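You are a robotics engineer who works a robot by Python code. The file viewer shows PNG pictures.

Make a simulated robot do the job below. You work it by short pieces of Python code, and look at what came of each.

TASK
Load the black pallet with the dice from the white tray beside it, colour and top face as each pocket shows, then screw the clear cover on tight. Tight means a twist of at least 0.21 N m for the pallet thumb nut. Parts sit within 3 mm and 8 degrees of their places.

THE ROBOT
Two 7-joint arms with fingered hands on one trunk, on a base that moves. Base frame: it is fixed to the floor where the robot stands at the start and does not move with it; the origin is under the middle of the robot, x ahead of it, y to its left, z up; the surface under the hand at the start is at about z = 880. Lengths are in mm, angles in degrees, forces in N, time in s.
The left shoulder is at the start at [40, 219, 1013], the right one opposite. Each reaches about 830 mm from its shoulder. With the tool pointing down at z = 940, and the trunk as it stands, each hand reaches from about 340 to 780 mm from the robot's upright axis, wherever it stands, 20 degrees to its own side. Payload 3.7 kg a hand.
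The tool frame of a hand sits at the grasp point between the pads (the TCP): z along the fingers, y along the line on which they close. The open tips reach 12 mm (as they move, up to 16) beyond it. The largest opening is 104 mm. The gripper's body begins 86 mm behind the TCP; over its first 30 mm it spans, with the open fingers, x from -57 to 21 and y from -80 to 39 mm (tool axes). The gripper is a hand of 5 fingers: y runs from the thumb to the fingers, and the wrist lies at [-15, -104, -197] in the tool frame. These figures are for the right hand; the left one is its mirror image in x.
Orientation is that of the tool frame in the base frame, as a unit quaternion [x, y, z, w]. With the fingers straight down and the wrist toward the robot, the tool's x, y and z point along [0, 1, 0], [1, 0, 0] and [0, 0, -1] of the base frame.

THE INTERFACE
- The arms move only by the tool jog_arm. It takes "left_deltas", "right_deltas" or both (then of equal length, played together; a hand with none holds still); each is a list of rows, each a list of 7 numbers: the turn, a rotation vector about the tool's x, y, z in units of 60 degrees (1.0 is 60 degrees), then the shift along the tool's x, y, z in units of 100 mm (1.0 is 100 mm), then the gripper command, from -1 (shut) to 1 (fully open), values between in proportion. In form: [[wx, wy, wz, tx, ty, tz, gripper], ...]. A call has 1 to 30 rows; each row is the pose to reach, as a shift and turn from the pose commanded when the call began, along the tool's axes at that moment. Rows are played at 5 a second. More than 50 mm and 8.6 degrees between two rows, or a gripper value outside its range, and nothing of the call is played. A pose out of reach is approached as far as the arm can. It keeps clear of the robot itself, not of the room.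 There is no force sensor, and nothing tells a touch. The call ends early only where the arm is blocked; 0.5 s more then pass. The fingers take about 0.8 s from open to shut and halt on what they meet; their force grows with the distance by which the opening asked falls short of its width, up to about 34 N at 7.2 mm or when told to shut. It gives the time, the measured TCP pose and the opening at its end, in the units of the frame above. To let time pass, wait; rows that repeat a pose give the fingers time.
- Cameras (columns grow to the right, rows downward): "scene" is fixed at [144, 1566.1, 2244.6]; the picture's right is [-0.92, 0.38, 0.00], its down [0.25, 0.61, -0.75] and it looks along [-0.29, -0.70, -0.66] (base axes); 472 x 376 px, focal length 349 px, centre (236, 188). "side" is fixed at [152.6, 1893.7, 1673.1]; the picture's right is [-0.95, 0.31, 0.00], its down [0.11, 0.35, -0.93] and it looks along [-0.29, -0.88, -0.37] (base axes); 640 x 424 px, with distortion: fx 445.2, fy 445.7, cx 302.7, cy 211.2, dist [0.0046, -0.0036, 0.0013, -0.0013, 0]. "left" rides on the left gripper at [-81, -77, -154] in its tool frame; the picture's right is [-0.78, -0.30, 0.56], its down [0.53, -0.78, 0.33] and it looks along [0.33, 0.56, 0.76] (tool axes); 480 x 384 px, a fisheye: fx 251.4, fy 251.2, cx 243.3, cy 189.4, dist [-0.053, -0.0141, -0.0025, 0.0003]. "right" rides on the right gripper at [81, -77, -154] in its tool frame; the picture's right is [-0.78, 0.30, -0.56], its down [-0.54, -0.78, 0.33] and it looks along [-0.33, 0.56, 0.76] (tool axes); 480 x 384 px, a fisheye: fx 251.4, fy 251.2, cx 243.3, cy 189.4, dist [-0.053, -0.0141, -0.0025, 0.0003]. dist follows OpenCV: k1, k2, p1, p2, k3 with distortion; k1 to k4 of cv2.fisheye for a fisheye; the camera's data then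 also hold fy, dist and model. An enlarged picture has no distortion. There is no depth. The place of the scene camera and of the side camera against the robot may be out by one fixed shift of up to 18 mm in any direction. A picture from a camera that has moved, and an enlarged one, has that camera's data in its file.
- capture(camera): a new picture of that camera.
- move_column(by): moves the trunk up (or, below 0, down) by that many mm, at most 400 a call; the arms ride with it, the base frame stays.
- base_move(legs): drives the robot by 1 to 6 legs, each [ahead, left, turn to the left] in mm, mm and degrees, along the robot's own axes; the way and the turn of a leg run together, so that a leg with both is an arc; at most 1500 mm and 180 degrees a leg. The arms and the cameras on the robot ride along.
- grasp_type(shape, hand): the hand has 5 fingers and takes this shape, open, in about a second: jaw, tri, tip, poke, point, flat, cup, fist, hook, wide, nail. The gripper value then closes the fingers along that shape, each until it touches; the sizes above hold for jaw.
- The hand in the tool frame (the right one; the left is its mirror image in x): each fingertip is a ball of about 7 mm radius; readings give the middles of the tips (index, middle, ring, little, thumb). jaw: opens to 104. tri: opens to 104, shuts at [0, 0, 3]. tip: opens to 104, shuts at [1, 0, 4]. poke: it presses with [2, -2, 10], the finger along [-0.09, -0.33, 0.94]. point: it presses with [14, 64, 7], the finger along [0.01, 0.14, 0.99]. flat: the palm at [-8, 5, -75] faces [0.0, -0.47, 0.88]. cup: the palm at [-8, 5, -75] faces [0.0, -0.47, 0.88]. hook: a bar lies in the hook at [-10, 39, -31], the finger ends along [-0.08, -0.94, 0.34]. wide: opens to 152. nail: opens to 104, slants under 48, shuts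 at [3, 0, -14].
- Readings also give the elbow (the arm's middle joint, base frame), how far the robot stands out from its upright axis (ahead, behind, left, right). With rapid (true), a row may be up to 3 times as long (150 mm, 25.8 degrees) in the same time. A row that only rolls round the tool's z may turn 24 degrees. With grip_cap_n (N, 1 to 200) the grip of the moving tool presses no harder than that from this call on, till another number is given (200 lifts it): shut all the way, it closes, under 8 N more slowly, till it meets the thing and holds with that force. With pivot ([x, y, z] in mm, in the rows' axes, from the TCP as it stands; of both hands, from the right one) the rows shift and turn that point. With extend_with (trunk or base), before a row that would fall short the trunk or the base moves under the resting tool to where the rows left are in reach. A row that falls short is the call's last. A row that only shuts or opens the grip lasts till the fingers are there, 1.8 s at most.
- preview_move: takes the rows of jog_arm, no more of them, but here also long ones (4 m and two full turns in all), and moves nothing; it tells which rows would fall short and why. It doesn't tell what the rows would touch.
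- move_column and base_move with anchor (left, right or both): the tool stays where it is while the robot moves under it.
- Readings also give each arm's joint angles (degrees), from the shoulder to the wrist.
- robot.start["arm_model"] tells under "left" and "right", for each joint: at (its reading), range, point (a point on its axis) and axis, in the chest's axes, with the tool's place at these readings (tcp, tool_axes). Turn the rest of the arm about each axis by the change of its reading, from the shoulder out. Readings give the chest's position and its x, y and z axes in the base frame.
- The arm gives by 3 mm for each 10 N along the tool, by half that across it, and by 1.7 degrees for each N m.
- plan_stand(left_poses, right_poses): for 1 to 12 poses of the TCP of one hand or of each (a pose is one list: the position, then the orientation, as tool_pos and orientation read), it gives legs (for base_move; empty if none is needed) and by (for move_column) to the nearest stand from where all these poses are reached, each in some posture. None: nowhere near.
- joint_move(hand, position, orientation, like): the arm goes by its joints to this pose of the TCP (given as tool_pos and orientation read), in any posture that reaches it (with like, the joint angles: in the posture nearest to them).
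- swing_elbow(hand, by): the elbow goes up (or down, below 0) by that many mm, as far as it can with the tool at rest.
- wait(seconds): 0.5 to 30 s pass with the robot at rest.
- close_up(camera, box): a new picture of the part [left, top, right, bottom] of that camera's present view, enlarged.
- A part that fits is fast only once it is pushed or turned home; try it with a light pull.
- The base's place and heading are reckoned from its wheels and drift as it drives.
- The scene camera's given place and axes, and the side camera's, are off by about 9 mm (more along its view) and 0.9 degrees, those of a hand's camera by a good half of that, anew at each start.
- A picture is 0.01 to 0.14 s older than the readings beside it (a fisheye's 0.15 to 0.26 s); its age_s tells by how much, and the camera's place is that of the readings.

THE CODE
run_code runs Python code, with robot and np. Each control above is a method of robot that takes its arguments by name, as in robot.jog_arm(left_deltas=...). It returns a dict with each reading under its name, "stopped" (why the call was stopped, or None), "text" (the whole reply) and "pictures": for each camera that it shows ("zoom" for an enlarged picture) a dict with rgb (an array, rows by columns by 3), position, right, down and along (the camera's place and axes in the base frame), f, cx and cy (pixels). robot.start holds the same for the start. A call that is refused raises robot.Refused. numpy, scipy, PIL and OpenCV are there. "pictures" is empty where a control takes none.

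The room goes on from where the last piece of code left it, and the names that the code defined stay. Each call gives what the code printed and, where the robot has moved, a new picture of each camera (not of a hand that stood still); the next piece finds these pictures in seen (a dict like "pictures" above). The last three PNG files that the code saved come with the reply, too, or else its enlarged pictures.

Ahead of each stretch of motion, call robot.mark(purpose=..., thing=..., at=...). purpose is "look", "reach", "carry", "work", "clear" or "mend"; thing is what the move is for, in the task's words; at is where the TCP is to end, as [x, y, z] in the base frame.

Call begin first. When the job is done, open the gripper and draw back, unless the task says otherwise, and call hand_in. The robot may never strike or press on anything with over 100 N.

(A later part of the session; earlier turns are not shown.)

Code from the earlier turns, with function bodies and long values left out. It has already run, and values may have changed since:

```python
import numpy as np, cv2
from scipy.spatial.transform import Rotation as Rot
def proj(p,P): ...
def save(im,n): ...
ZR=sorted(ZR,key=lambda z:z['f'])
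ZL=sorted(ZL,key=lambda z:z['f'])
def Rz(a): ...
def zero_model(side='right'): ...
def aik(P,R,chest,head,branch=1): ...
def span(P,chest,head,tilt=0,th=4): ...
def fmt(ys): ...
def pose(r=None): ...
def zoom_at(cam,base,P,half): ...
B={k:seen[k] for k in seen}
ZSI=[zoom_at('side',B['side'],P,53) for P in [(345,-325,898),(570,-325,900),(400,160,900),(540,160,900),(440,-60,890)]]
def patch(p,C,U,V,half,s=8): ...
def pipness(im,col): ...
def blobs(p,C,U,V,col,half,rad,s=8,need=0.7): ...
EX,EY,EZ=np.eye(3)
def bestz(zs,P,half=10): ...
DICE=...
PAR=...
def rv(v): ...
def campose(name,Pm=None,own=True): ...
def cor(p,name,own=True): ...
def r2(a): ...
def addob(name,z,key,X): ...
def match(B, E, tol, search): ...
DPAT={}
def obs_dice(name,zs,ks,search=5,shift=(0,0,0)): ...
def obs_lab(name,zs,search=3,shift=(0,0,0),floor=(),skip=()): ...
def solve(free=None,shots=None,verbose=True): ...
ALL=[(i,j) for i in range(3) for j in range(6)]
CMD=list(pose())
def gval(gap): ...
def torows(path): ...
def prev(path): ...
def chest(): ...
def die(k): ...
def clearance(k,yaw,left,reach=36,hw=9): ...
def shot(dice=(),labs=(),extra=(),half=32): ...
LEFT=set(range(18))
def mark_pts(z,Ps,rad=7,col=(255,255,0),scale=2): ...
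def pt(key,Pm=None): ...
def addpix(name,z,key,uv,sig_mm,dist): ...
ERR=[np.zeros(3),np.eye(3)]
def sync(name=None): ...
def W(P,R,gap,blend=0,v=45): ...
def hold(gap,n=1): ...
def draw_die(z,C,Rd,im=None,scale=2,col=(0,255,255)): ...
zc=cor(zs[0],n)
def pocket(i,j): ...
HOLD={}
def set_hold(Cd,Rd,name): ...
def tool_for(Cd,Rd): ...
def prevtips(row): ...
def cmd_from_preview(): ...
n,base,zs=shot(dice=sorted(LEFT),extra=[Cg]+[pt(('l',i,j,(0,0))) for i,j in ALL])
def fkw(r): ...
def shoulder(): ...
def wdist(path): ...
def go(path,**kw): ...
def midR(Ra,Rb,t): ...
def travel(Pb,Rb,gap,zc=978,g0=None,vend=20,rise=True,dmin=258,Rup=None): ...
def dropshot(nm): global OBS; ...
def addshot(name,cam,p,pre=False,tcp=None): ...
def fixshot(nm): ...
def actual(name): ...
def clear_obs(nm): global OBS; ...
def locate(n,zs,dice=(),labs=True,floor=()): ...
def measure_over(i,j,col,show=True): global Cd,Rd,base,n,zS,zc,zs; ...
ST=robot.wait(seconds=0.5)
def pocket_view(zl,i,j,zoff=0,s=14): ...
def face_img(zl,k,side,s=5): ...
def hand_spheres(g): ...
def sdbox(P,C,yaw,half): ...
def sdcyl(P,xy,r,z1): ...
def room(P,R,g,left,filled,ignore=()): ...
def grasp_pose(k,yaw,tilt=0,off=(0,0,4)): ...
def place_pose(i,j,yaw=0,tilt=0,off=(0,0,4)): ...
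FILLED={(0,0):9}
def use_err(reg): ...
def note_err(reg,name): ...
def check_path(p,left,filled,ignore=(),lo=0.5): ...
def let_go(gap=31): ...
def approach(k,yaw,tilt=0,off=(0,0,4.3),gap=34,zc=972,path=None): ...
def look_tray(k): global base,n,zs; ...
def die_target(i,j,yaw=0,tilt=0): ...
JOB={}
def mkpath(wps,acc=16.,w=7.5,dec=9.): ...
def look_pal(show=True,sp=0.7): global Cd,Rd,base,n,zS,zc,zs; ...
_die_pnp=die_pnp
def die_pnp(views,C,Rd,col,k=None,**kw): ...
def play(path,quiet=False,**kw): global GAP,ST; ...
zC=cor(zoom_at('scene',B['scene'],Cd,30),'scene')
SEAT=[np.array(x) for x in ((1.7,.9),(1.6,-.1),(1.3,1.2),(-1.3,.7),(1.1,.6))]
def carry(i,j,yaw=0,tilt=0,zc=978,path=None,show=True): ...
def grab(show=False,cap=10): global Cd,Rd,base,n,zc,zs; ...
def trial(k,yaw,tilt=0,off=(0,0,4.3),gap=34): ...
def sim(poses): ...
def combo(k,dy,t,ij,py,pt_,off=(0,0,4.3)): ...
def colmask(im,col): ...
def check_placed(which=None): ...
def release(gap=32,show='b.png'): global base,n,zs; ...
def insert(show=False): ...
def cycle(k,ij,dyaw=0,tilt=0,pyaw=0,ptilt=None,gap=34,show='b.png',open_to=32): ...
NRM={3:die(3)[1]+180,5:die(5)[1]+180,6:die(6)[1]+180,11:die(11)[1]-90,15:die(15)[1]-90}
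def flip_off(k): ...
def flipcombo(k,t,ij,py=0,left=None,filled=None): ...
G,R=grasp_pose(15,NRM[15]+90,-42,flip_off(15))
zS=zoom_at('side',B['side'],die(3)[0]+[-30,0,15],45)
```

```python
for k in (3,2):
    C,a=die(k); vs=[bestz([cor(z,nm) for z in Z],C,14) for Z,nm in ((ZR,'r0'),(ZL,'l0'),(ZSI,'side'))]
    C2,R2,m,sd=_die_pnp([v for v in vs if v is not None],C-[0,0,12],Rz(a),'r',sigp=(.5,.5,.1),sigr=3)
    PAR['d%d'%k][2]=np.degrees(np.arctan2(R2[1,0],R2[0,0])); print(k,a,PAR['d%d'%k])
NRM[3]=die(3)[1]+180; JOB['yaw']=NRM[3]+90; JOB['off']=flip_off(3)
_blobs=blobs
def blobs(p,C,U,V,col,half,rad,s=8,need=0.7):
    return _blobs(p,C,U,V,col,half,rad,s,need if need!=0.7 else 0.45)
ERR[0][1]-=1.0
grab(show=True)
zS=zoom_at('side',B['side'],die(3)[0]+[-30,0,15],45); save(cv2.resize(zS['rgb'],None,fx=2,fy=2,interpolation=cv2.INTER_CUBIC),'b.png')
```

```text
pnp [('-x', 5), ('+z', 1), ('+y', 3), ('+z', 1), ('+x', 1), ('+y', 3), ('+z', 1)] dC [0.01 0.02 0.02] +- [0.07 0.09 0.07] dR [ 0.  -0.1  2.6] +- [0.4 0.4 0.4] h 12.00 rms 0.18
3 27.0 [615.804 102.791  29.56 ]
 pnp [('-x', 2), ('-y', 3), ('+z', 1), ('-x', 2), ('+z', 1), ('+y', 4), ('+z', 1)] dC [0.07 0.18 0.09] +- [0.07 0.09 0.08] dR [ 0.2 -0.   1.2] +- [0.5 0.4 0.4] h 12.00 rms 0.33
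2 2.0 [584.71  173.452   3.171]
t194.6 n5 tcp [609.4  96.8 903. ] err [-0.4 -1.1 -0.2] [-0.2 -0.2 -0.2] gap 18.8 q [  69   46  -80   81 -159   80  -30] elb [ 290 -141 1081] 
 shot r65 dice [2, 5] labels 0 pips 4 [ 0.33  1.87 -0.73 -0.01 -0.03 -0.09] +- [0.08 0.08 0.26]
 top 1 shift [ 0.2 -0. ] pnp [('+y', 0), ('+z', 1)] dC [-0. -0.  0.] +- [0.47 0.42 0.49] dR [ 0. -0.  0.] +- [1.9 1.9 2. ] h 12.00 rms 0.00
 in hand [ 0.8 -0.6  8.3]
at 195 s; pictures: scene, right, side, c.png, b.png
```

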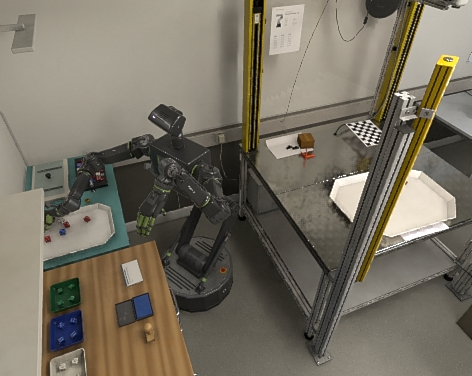

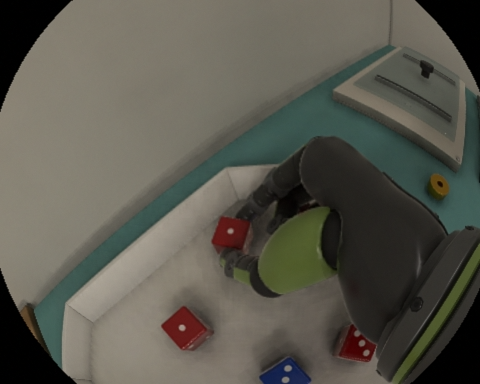

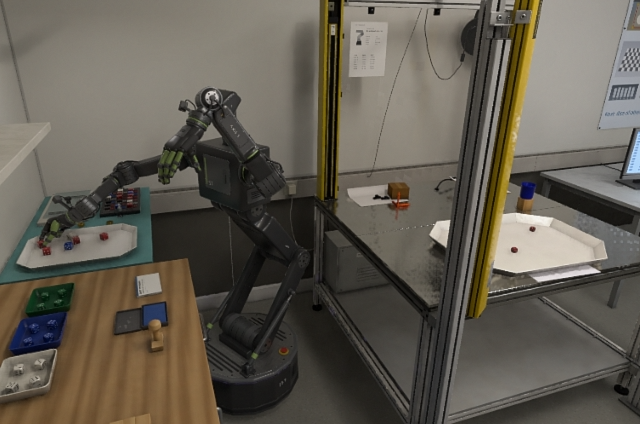

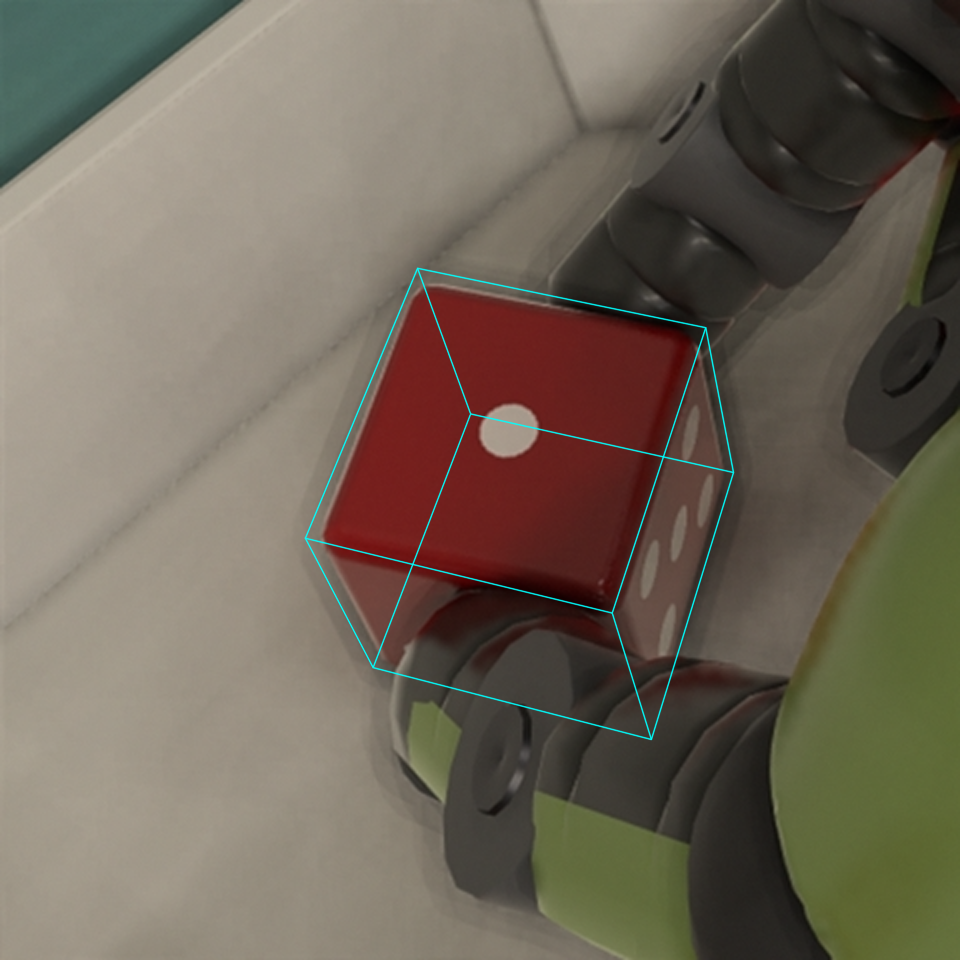

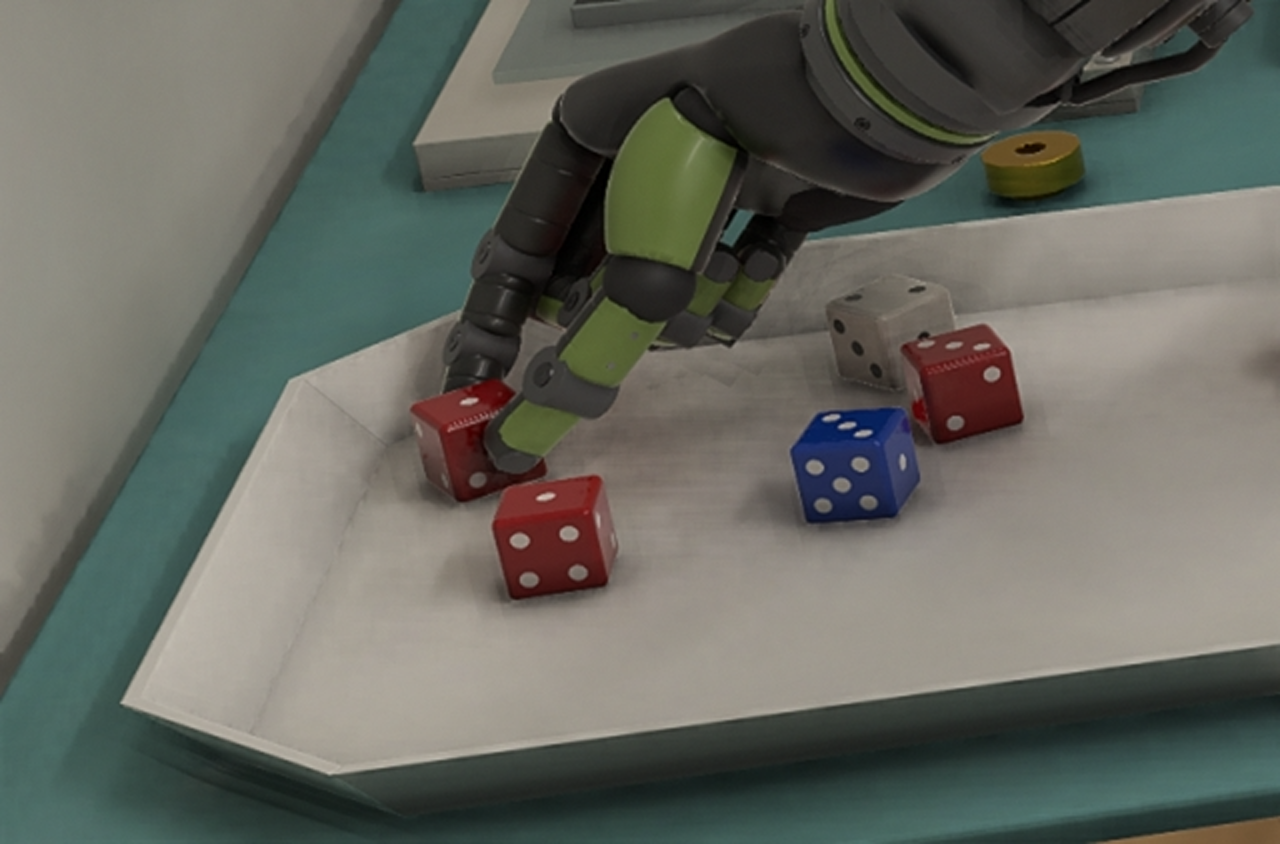

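```python
C,a=die(3)
Cd,Rd,m,sd=die_pnp([zc,cor(zS,'side')],C-[0,0,12],Rz(a),'r',sigp=(1.5,1.5,0.5),sigr=2,minc=0.12); set_hold(Cd,Rd,n); print(HOLD['c'])
def look_pal(show=True,sp=0.7,fixed=False):
    global n,base,zs,Cd,Rd,zc,zS,zC
    i,j=JOB['ij']; P,R=pose(); Cg=P+R@HOLD['c']; near=sorted(ALL,key=lambda k:np.linalg.norm(pt(('l',*k,(0,0)))-Cg))
    n,base,zs=shot(extra=[Cg]+[pt(('l',a,b,(0,0))) for a,b in near]); k0=locate(n,zs,floor=[k for k in ALL if k!=(i,j) and k not in FILLED])
    P,R=actual(n); zc=cor(zs[0],n); zS=cor(zoom_at('side',B['side'],Cg,40),'side'); zC=cor(zoom_at('scene',B['scene'],Cg,30),'scene')
    Cd,Rd,k,sd=die_pnp([zc],P+R@HOLD['c'],R@HOLD['R'],DICE[JOB['k']][0],sigp=(sp,)*3,sigr=2,minc=0.12 if JOB['tilt']<-30 else 0.22)
    F,ya=pocket(i,j); JOB['rel']=Cd-F-[0,0,12]; JOB['rot']=Rot.from_matrix(Rd@JOB['Rd'].T).as_rotvec(degrees=True); print(' die-pocket',JOB['rel'].round(2),'rot',JOB['rot'].round(1),'act-cmd',(P-CMD[0]).round(1))
    if show:
        z=cor(zoom_at('right',cor(base,n),Cd,62),n)
        im=np.hstack([draw_die(z,F+[0,0,PAR['flo'][2]-12],Rz(ya),draw_die(z,Cd,Rd),col=(255,255,0))[110:860],draw_die(zS,Cd,Rd)[50:800,340:940],draw_die(zC,Cd,Rd)[:750,220:720]])
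        save(cv2.resize(im,None,fx=.8,fy=.8,interpolation=cv2.INTER_AREA),'a.png' if show is True else show)
    if k0<6 or k<1 or np.abs(PAR['s_'+n][:3]).max()>4.5: raise RuntimeError('weak fit')
    set_hold(Cd,Rd,n); sync(n)
F,Rd_=die_target(1,1,0,47); print('up face normal in tray was',Rz(a)@Rd_.T@EZ, Rz(NRM[3])[:,0])
carry(1,1,0,47,zc=985)
```

```text
top 1 shift [ 0.2 -0. ] pnp [('-x', 5), ('+y', 0), ('+z', 1), ('+x', 2), ('+y', 1), ('+z', 1)] dC [ 0.07 -0.1  -0.17] +- [0.06 0.05 0.11] dR [-0.4 -0.2  0.8] +- [0.2 0.2 0.2] h 12.00 rms 0.36
[ 0.71  -0.46   8.423]
up face normal in tray was [-0.87  -0.493  0.   ] [-0.87  -0.493  0.   ]
 path 22 ((11.9, 'p01', 'thumb'), 20)
t199.5 n24 tcp [ 353.2 -252.   921.2] err [-1.  -1.6  0.1] [ 0.  -0.2 -0.1] gap 18.2 q [  69  101  -95  134 -158   94 -122] elb [ 116 -359 1173] 
 shot r66 dice [] labels 12 pips 42 [ 1.17 -0.98  1.3   0.04 -0.11 -0.08] +- [0.02 0.06 0.03]
 top 1 shift [ 0.4 -0.4] pnp [('-x', 4), ('+y', 0), ('+z', 1)] dC [-0.13 -0.24 -0.04] +- [0.28 0.62 0.15] dR [ 0.  -0.3 -1.1] +- [0.3 0.3 0.3] h 12.00 rms 1.00
 die-pocket [-0.43 -3.32 14.27] rot [ 0.1 -0.5 -1.2] act-cmd [ 0.3 -2.5  1.9]
 act-cmd [ 0.3 -2.5  1.9] [-0.07 -0.27 -0.12]
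at 200 s; pictures: scene, right, side, a.png
```

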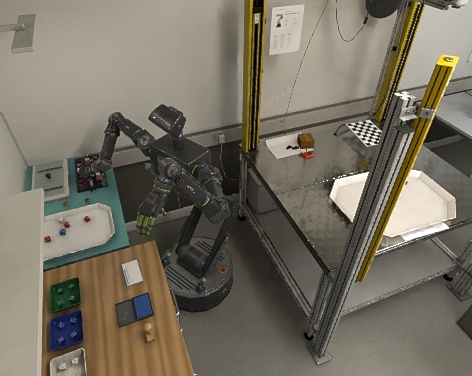

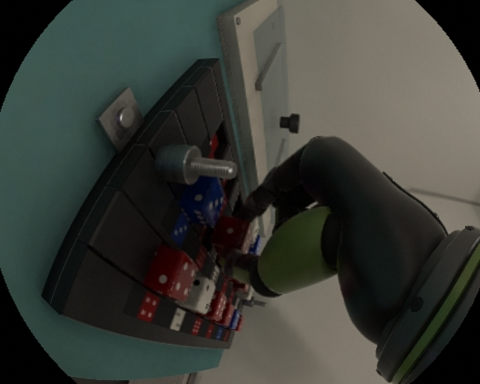

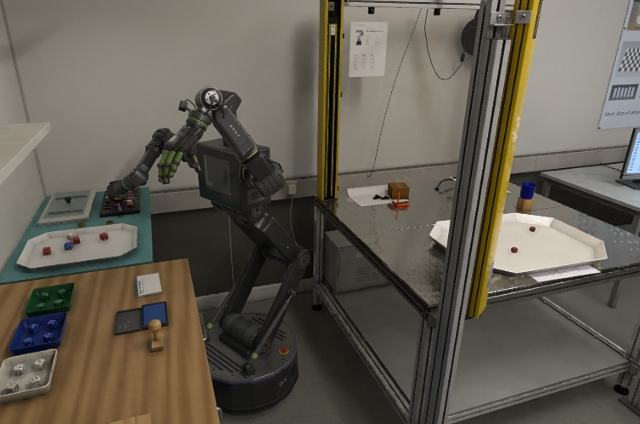

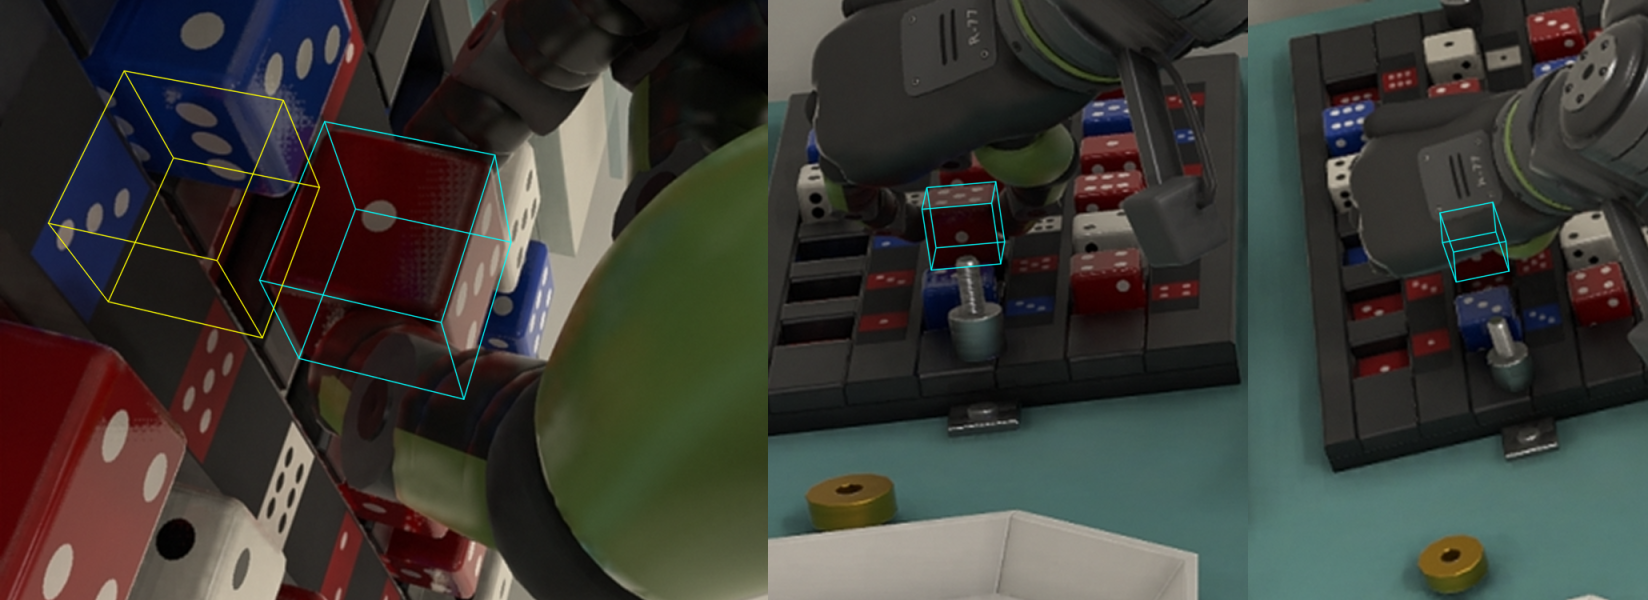

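```python
def to_rim(show=True):
    i,j=JOB['ij']; F,ya=pocket(i,j); Pt,Rt=tool_for(np.r_[F[:2],PAR['lab'][2]+12+1.2],JOB['Rd'])
    ERR[0][:2]+=np.array([.35,.5])*(np.median(SEAT,0)-ERR[0][:2]); ERR[0][2]=.5*ERR[0][2]+.5
    p=mkpath([W(Pt,Rt,0,0,4)]); go(p+p[-1:]*2); look_pal(show)
def insert(show=False,blend=1.):
    i,j=JOB['ij']; F,ya=pocket(i,j); Pt,Rt=tool_for(F+[0,0,12+1.8],JOB['Rd'])
    low=min((Pt+Rt@np.array([0,s*17,3.3]))[2] for s in(1,-1))-7.5-PAR['lab'][2]
    if low<0.2: Pt=Pt+[0,0,0.2-low]
    ERR[0][:2]+=blend*np.array([.35,.6])*(np.median(SEAT,0)-ERR[0][:2]); ERR[0][2]=.5*ERR[0][2]+.7
    z1=min(Pt[2]+9.,CMD[0][2]+ERR[0][2]-1)
    p=mkpath([W(np.r_[Pt[:2],z1],Rt,0,1.5,4),W(Pt,Rt,0,0,5)]); go(p+p[-1:])
    look_pal(show); SEAT.append((actual(n)[0]-CMD[0])[:2])
    zrd=JOB['rel'][2]-max(0,PAR['s_'+n][2]-1)
    if zrd>5 or np.abs(JOB['rel'][:2]).max()>1.8 or np.abs(JOB['rot']).max()>6: raise RuntimeError('not seated')
to_rim()
if np.abs(JOB['rel'][:2]).max()<1.5: insert('b.png',blend=0.2)
```

```text
t200.6 n5 tcp [ 354.6 -250.   917.9] err [ 0.2 -1.4  0.2] [ 0.2 -0.2  0. ] gap 18.1 q [  69  101  -95  134 -158   93 -123] elb [ 116 -359 1173] 
 shot r67 dice [] labels 12 pips 42 [ 1.25 -0.42  0.93 -0.03 -0.13 -0.02] +- [0.02 0.06 0.03]
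 top 1 shift [ 0. -0.] pnp [('-x', 4), ('+y', 0), ('+z', 1)] dC [ 0.   -0.09  0.02] +- [0.23 0.48 0.12] dR [-0.   0.  -0.1] +- [0.2 0.3 0.3] h 12.00 rms 1.02
 die-pocket [ 0.55 -1.44 11.4 ] rot [0.2 0.2 0.1] act-cmd [ 1.1 -2.3  2.5]
t201.5 n4 tcp [ 354.7 -248.7  908.9] err [ 0.9 -1.2  0.3] [ 0.3 -0.   0.1] gap 18.4 q [  68  100  -96  134 -160   92 -121] elb [ 120 -355 1174] 
 shot r68 dice [] labels 3 pips 5 [-0.18 -6.6  -0.14  0.52 -1.38 -0.99] +- [0.04 0.12 0.06]
Traceback (most recent call last):
  File "code61", line 17, in <module>
    if np.abs(JOB['rel'][:2]).max()<1.5: insert('b.png',blend=0.2)
                                         ~~~~~~^^^^^^^^^^^^^^^^^^^
  File "code61", line 13, in insert
    look_pal(show); SEAT.append((actual(n)[0]-CMD[0])[:2])
    ~~~~~~~~^^^^^^
  File "code60", line 9, in look_pal
    Cd,Rd,k,sd=die_pnp([zc],P+R@HOLD['c'],R@HOLD['R'],DICE[JOB['k']][0],sigp=(sp,)*3,sigr=2,minc=0.12 if JOB['tilt']<-30 else 0.22)
               ~~~~~~~^^^^^^^^^^^^^^^^^^^^^^^^^^^^^^^^^^^^^^^^^^^^^^^^^^^^^^^^^^^^^^^^^^^^^^^^^^^^^^^^^^^^^^^^^^^^^^^^^^^^^^^^^^^^^
  File "code42", line 7, in die_pnp
    if len(m)<len(pat)-(len(pat)>3): raise RuntimeError('top face not matched %d of %d'%(len(m),len(pat)))
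                                     ^^^^^^^^^^^^^^^^^^^^^^^^^^^^^^^^^^^^^^^^^^^^^^^^^^^^^^^^^^^^^^^^^^^^^
RuntimeError: top face not matched 0 of 1
at 202 s; pictures: scene, right, side, a.png
```

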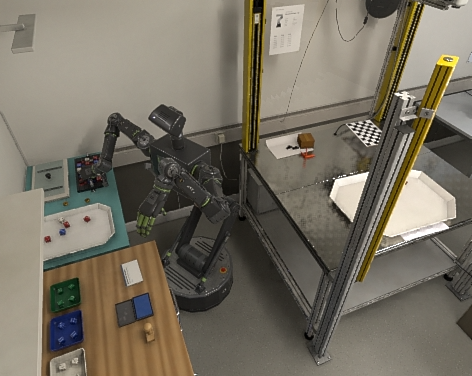

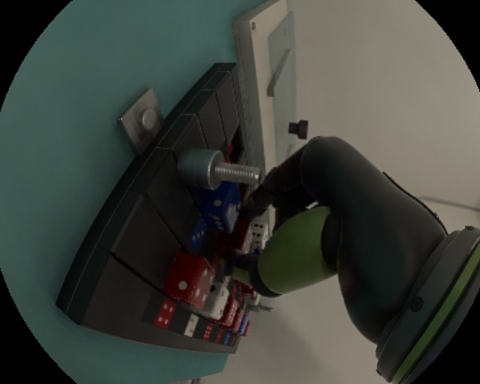

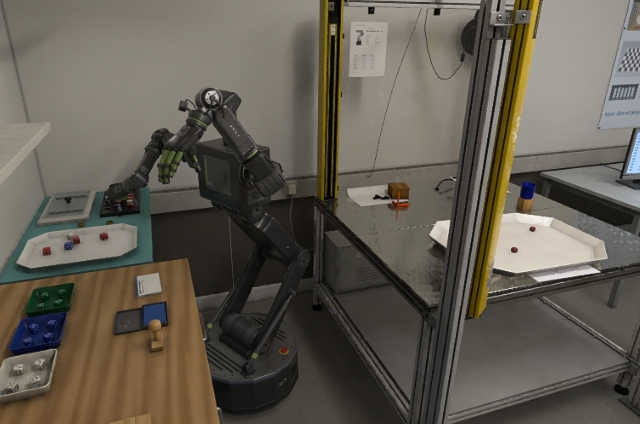

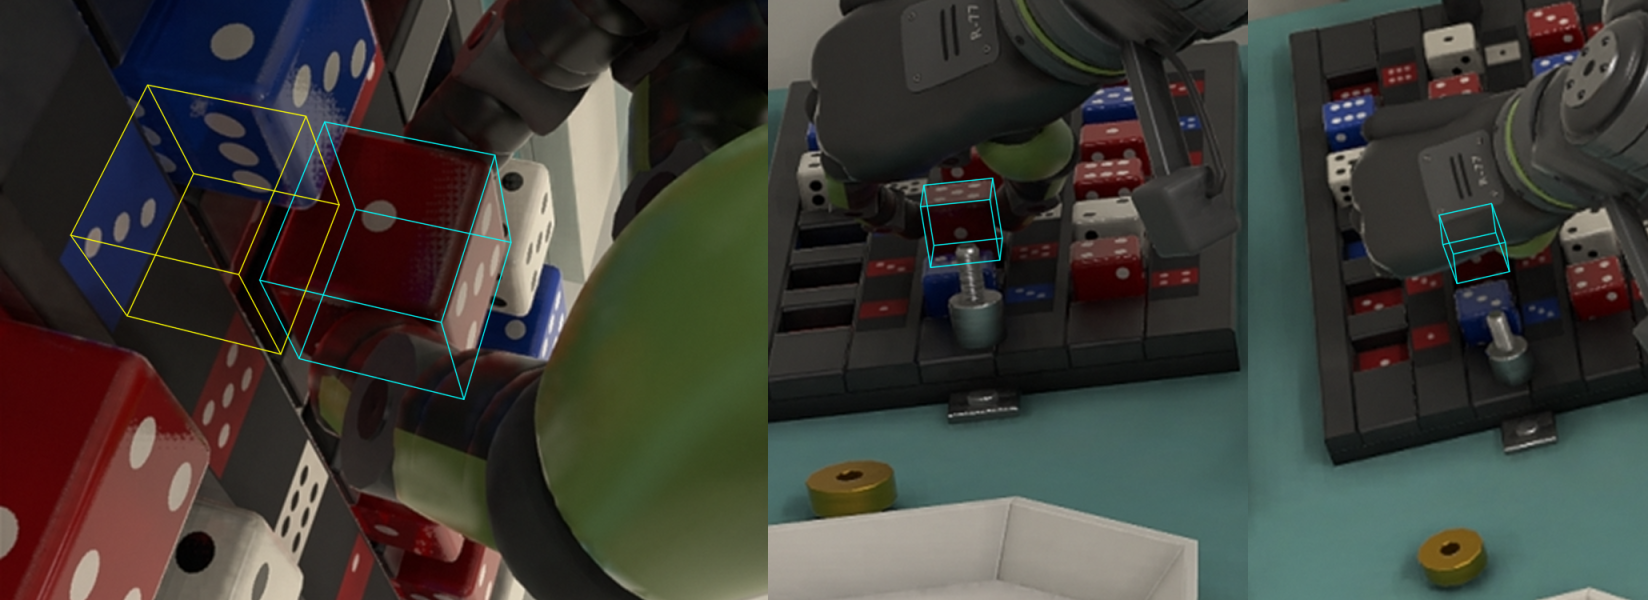

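```python
def eye(i,j,name='a.png'):
    F,ya=pocket(i,j); C=F+[0,0,12]
    zS=cor(zoom_at('side',B['side'],C,40),'side'); zC=cor(zoom_at('scene',B['scene'],C,30),'scene')
    b=robot.capture(camera='right')['pictures']['right']; z=zoom_at('right',b,C,55)
    def crop(z,h,w):
        im=draw_die(z,C,Rz(ya),scale=3,col=(0,255,255)); u,v=(proj(z,C)[0]*3).astype(int); u=int(np.clip(u,w//2,im.shape[1]-w//2)); v=int(np.clip(v,h//2,im.shape[0]-h//2)); return im[v-h//2:v+h//2,u-w//2:u+w//2]
    im=np.hstack([cv2.resize(z['rgb'],(640,640),interpolation=cv2.INTER_CUBIC),crop(zS,640,560),crop(zC,640,460)]); save((255*(im/255)**0.75).astype(np.uint8),name)
dropshot(n); eye(1,1)
```

```text
at 202 s; pictures: a.png
```

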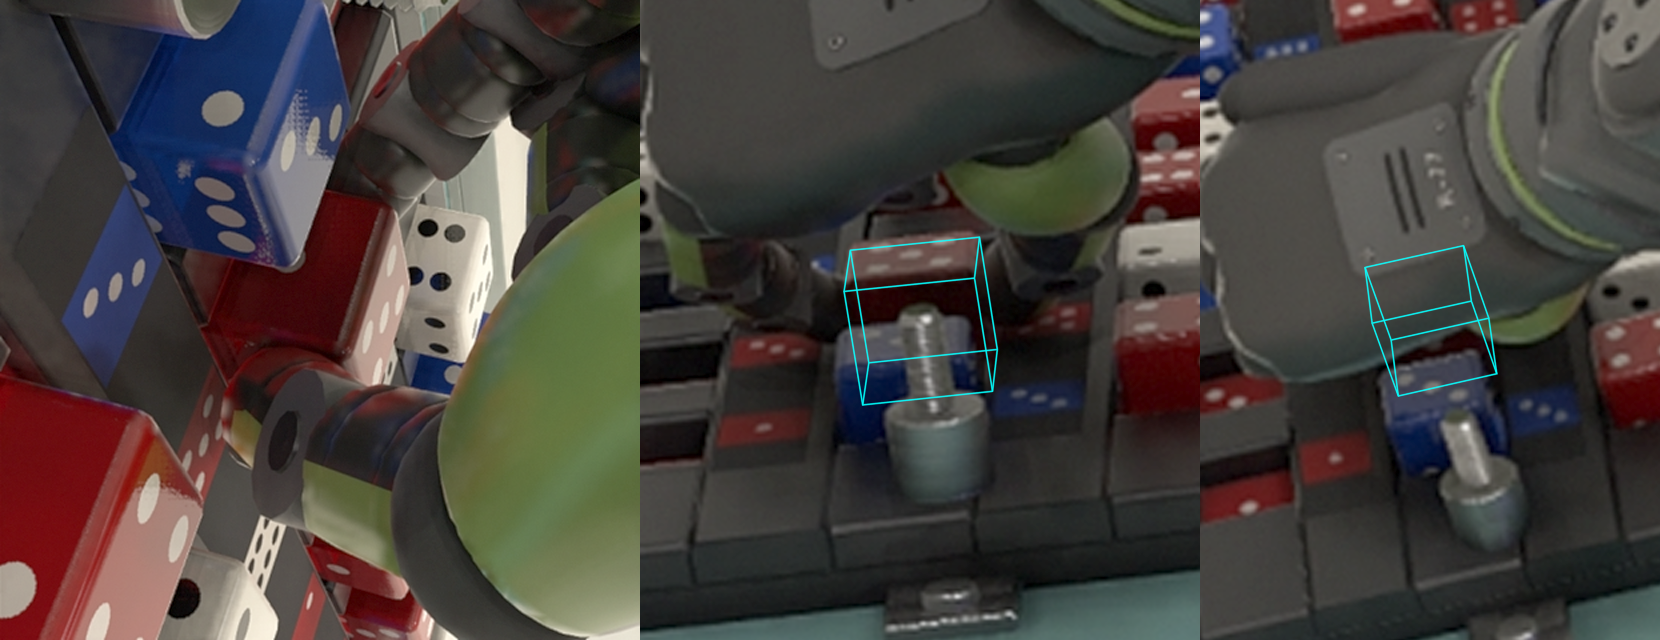

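```python
let_go(32); FILLED[(1,1)]=3; eye(1,1)
C,a=die(6); print(a)
for t in (-43,-46): flipcombo(6,t,(2,5))
flipcombo(6,-43,(2,5),-90)
```

```text
40.24739901093936
6 -43 (2, 5) 0 [(6.9, 'floor', 'thumb'), (10.3, 'traywall', 'little')] [(1.5, 'pallet', 'thumb'), (3.1, 'p15', 'thumb')] ok
6 -46 (2, 5) 0 [(4.8, 'floor', 'little'), (8.0, 'traywall', 'little')] [(1.5, 'pallet', 'thumb'), (3.2, 'p15', 'thumb')] ok
6 -43 (2, 5) -90 [(6.9, 'floor', 'thumb'), (10.3, 'traywall', 'little')] [(-4.8, 'knob', 'cam'), (-2.4, 'p24', 'thumb')] per7  row 21, 22, 23, 24, 25, 26, 27, 28 (row 21: joint 1 at its end (1 is at the shoulder); short by 20.0 mm and 4.0 degrees; the last pose is in
at 203 s; pictures: scene, right, side, a.png
```

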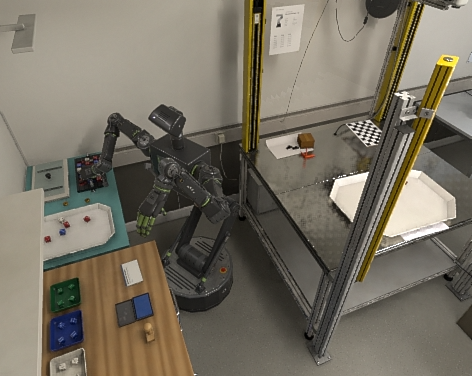

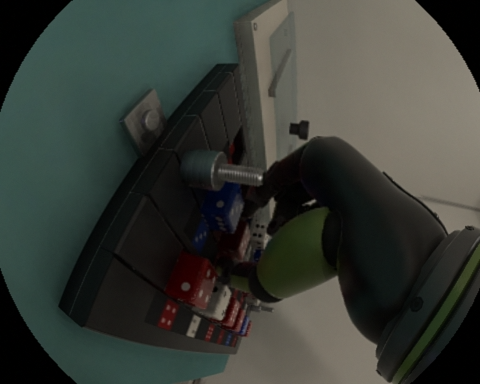

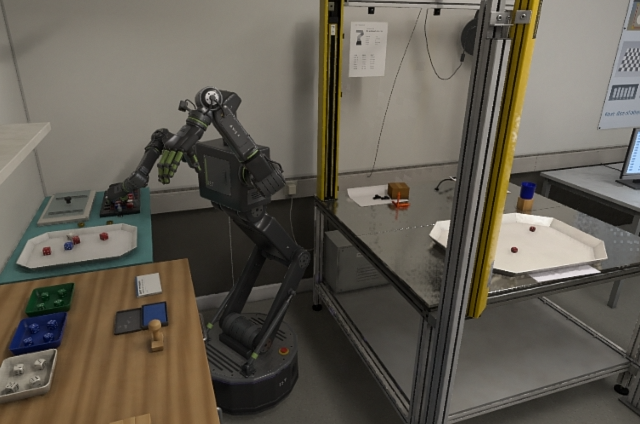

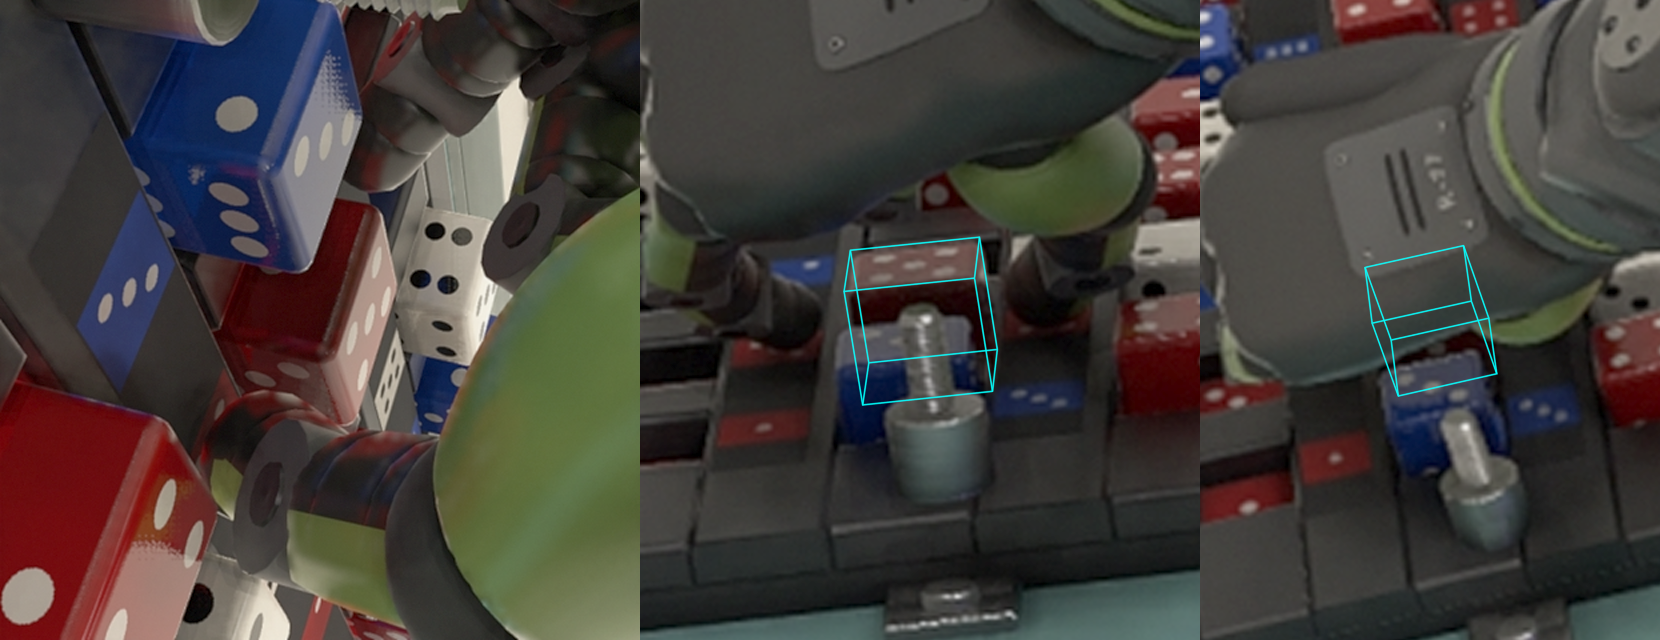

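```python
def grab(show=False,cap=10):
    global n,base,zs,Cd,Rd,zc
    k=JOB['k']; G,R=grasp_pose(k,JOB['yaw'],JOB['tilt'],JOB['off']); g=JOB['gap']
    ERR[0]=0.6*ERR[0]+0.4*np.array([0.2,0.2,0.3])
    p=mkpath([W(G+[0,0,11],R,g,4,10),W(G,R,g,0,9)]); go(p+[(p[-1][0],p[-1][1],0)],grip_cap_n=cap)
    LEFT.discard(k); C,a=die(k); near=sorted(LEFT,key=lambda j:np.linalg.norm(die(j)[0]-C))[:9]
    if not 13<ST['right_finger_gap']<27: raise RuntimeError('gap')
    n,base,zs=shot(dice=[k]+near); locate(n,zs,dice=near,labs=False); sync(n); zc=cor(zs[0],n)
    Cd,Rd,m,sd=die_pnp([zc],C-[0,0,12],Rz(a),DICE[k][0],sigp=(1.5,1.5,1.0),sigr=2,minc=0.12); set_hold(Cd,Rd,n); print(' in hand',HOLD['c'].round(1))
    if show: save(draw_die(zc,Cd,Rd),'c.png')
approach(6,NRM[6]+90,-45,flip_off(6),gap=33,zc=985); grab(show=True)
carry(2,5,0,45,zc=985)
```

```text
path 22 ((7.9, 'd6', 'thumb'), 20)
t207.6 n23 tcp [388.3  93.8 922.2] err [-0.2 -0.2  0.4] [-0.1 -0.   0.2] gap 32.3 q [  70   59  -93  134 -164  104  -12] elb [ 268 -207 1098] 
 shot r69 dice [6, 5, 15, 11, 2] labels 0 pips 12 [ 0.3   1.62  1.88  0.2  -0.01  0.03] +- [0.07 0.03 0.15]
 act-cmd [0.8 1.5 1.7] [-0.11  0.11  0.23]
 top 3 shift [-0.  0.] pnp [('-x', 5), ('+y', 0), ('+z', 3)] dC [-0.    0.02  0.  ] +- [0.04 0.03 0.05] dR [ 0.1 -0.  -0.1] +- [0.1 0.2 0.2] h 12.00 rms 0.21
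t209.9 n4 tcp [387.7  93.5 902.6] err [-0.6 -0.6  1.5] [-0.2  0.2 -0.2] gap 17.6 q [  76   57 -106  132 -164  102   -4] elb [ 281 -196 1113] 
 shot r70 dice [5, 15, 11, 2] labels 0 pips 9 [ 0.59  2.06 -1.16  0.04 -0.   -0.04] +- [0.09 0.07 0.14]
 top 3 shift [0.1 1.2] pnp [('-x', 6), ('+y', 0), ('+z', 3)] dC [-0.32 -0.04  0.55] +- [0.17 0.06 0.33] dR [-0.5 -0.   0.4] +- [0.2 0.2 0.2] h 12.00 rms 0.42
 in hand [ 2.5 -1.5  6.8]
 path 22 ((13.0, 'p15', 'thumb'), 20)
t215.6 n24 tcp [ 405.5 -429.2  922.3] err [-1.  -0.5  1. ] [-0.2 -0.  -0.1] gap 17.4 q [  81  116 -103  107 -155   57 -143] elb [  37 -381 1181] 
 shot r71 dice [] labels 14 pips 48 [ 1.11 -0.04 -0.01 -0.02 -0.06 -0.09] +- [0.02 0.03 0.02]
 top 3 shift [0.5 0.1] pnp [('-x', 6), ('+y', 0), ('+z', 3)] dC [-0.04 -0.15 -0.09] +- [0.15 0.32 0.1 ] dR [ 0.2 -0.6 -0.5] +- [0.2 0.2 0.2] h 12.00 rms 0.19
 die-pocket [-2.15 -1.77 13.29] rot [ 0.2 -0.6 -0.5] act-cmd [-1.  -1.   1.3]
 act-cmd [-1.  -1.   1.3] [-0.16 -0.06 -0.06]
at 216 s; pictures: scene, right, side, c.png, a.png
```

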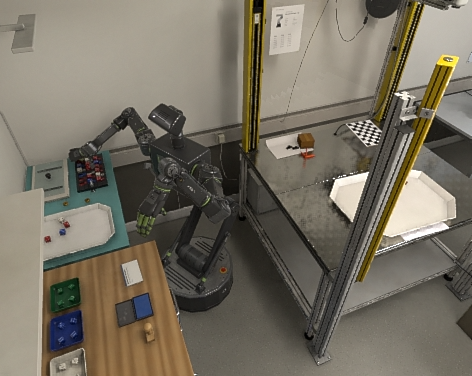

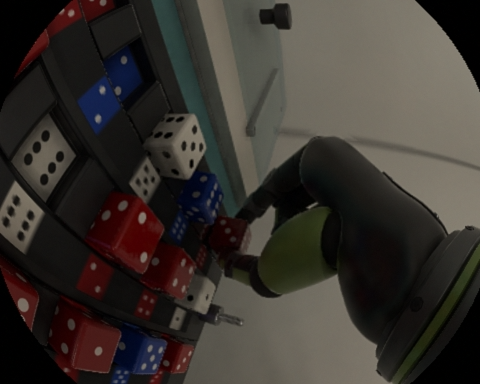

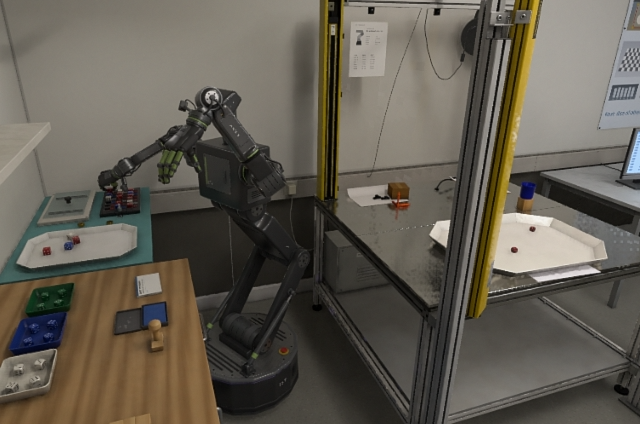

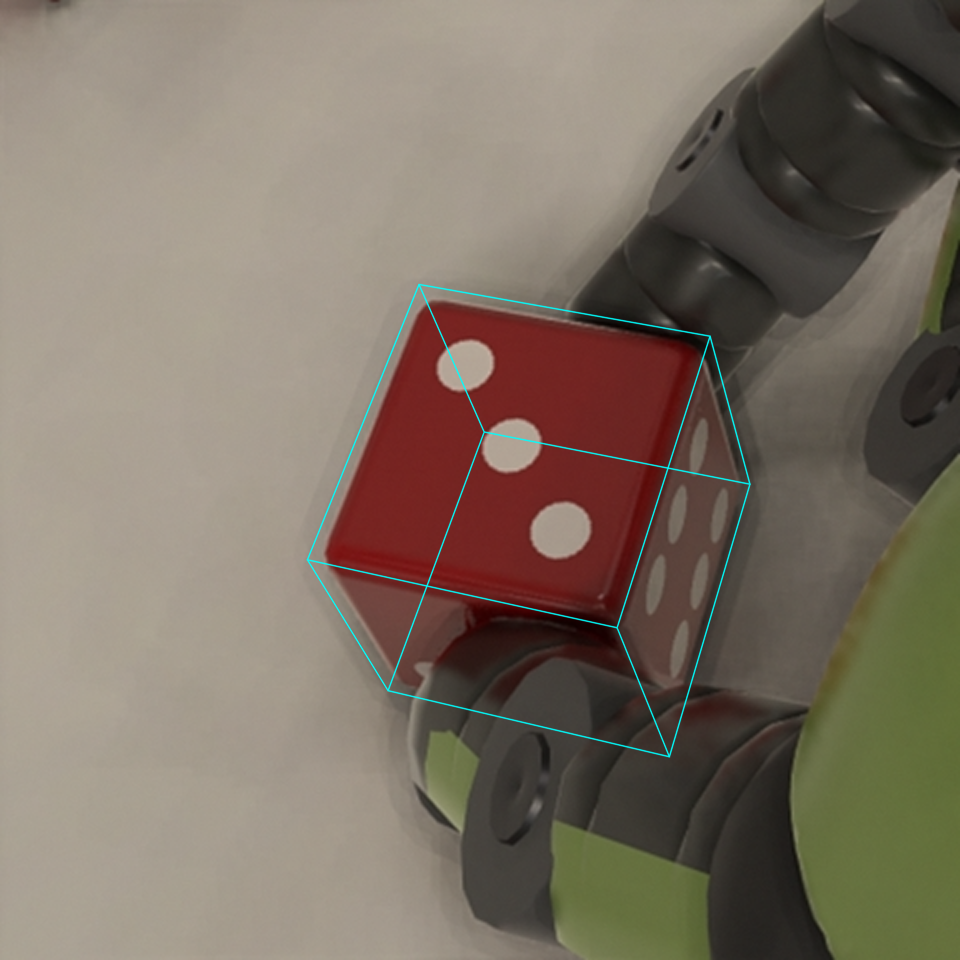

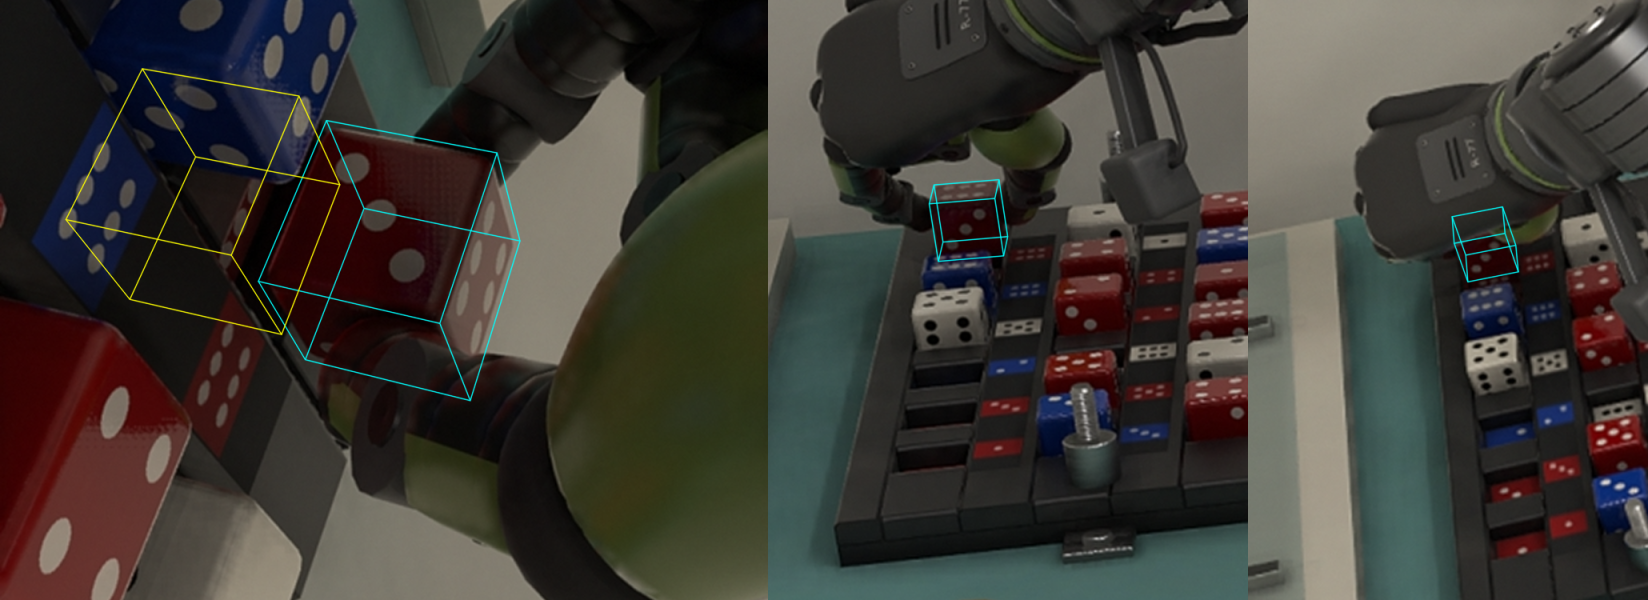

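```python
def sink(blend=0.2):
    i,j=JOB['ij']; F,ya=pocket(i,j); Pt,Rt=tool_for(F+[0,0,12+1.8],JOB['Rd'])
    low=min((Pt+Rt@np.array([0,s*17,3.3]))[2] for s in(1,-1))-7.5-PAR['lab'][2]
    if low<0.2: Pt=Pt+[0,0,0.2-low]
    ERR[0][:2]+=blend*np.array([.35,.6])*(np.median(SEAT,0)-ERR[0][:2]); ERR[0][2]=.7*ERR[0][2]+.4
    z1=min(Pt[2]+9.,CMD[0][2]+ERR[0][2]-1)
    p=mkpath([W(np.r_[Pt[:2],z1],Rt,0,1.5,4),W(Pt,Rt,0,0,5)]); go(p+p[-1:]); eye(i,j,'b.png')
_match_need={'strict':True}
def die_pnp(views,C,Rd,col,k=None,**kw):
    k=JOB['k'] if k is None else k; pat=np.array(DPAT[k],float)*PAR['dz'][1]; z=views[0]; C=np.array(C,float)
    b=np.array([q[:2] for q in blobs(z,C+Rd[:,2]*12,Rd[:,0],Rd[:,1],col,19,2.25) if 1.95<q[2]<2.6]).reshape(-1,2)
    m=match(b,pat,1.5,7.5)
    if len(m)<len(pat)-(len(pat)>3):
        m=match(b,pat,1.5,1.5)   # partly hidden: only if it lies where expected
        if not m: raise RuntimeError('top face not matched')
    s=np.mean([b[i]-pat[j] for i,j in m],0); print(' top',len(m),'shift',s.round(1),end='')
    return _die_pnp(views,C+Rd[:,:2]@s,Rd,col,search=2.,**kw)
to_rim()
if np.abs(JOB['rel'][:2]).max()<1.5: sink()
```

```text
t216.5 n4 tcp [ 409.1 -426.6  918.6] err [1.2 1.2 0.1] [ 0.3 -0.1  0.1] gap 15.7 q [  80  115 -103  106 -154   56 -144] elb [  41 -376 1180] 
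 shot r72 dice [] labels 14 pips 49 [ 1.2  -1.15  0.86 -0.02 -0.09 -0.05] +- [0.02 0.03 0.02]
 top 3 shift [ 0.  -0.1] pnp [('-x', 6), ('+y', 0), ('+z', 3)] dC [ 0.05 -0.15 -0.05] +- [0.14 0.3  0.09] dR [-0.   0.1 -0.1] +- [0.2 0.2 0.2] h 12.00 rms 0.12
 die-pocket [ 1.28 -0.   10.78] rot [ 0.4  0.  -0.1] act-cmd [ 0.8 -0.1  1.7]
t217.4 n4 tcp [ 407.3 -427.2  909.6] err [0.7 0.6 0. ] [ 0.3  0.2 -0.1] gap 15.6 q [  82  115 -105  106 -156   57 -143] elb [  44 -379 1176]
at 217 s; pictures: scene, right, side, a.png, b.png
```

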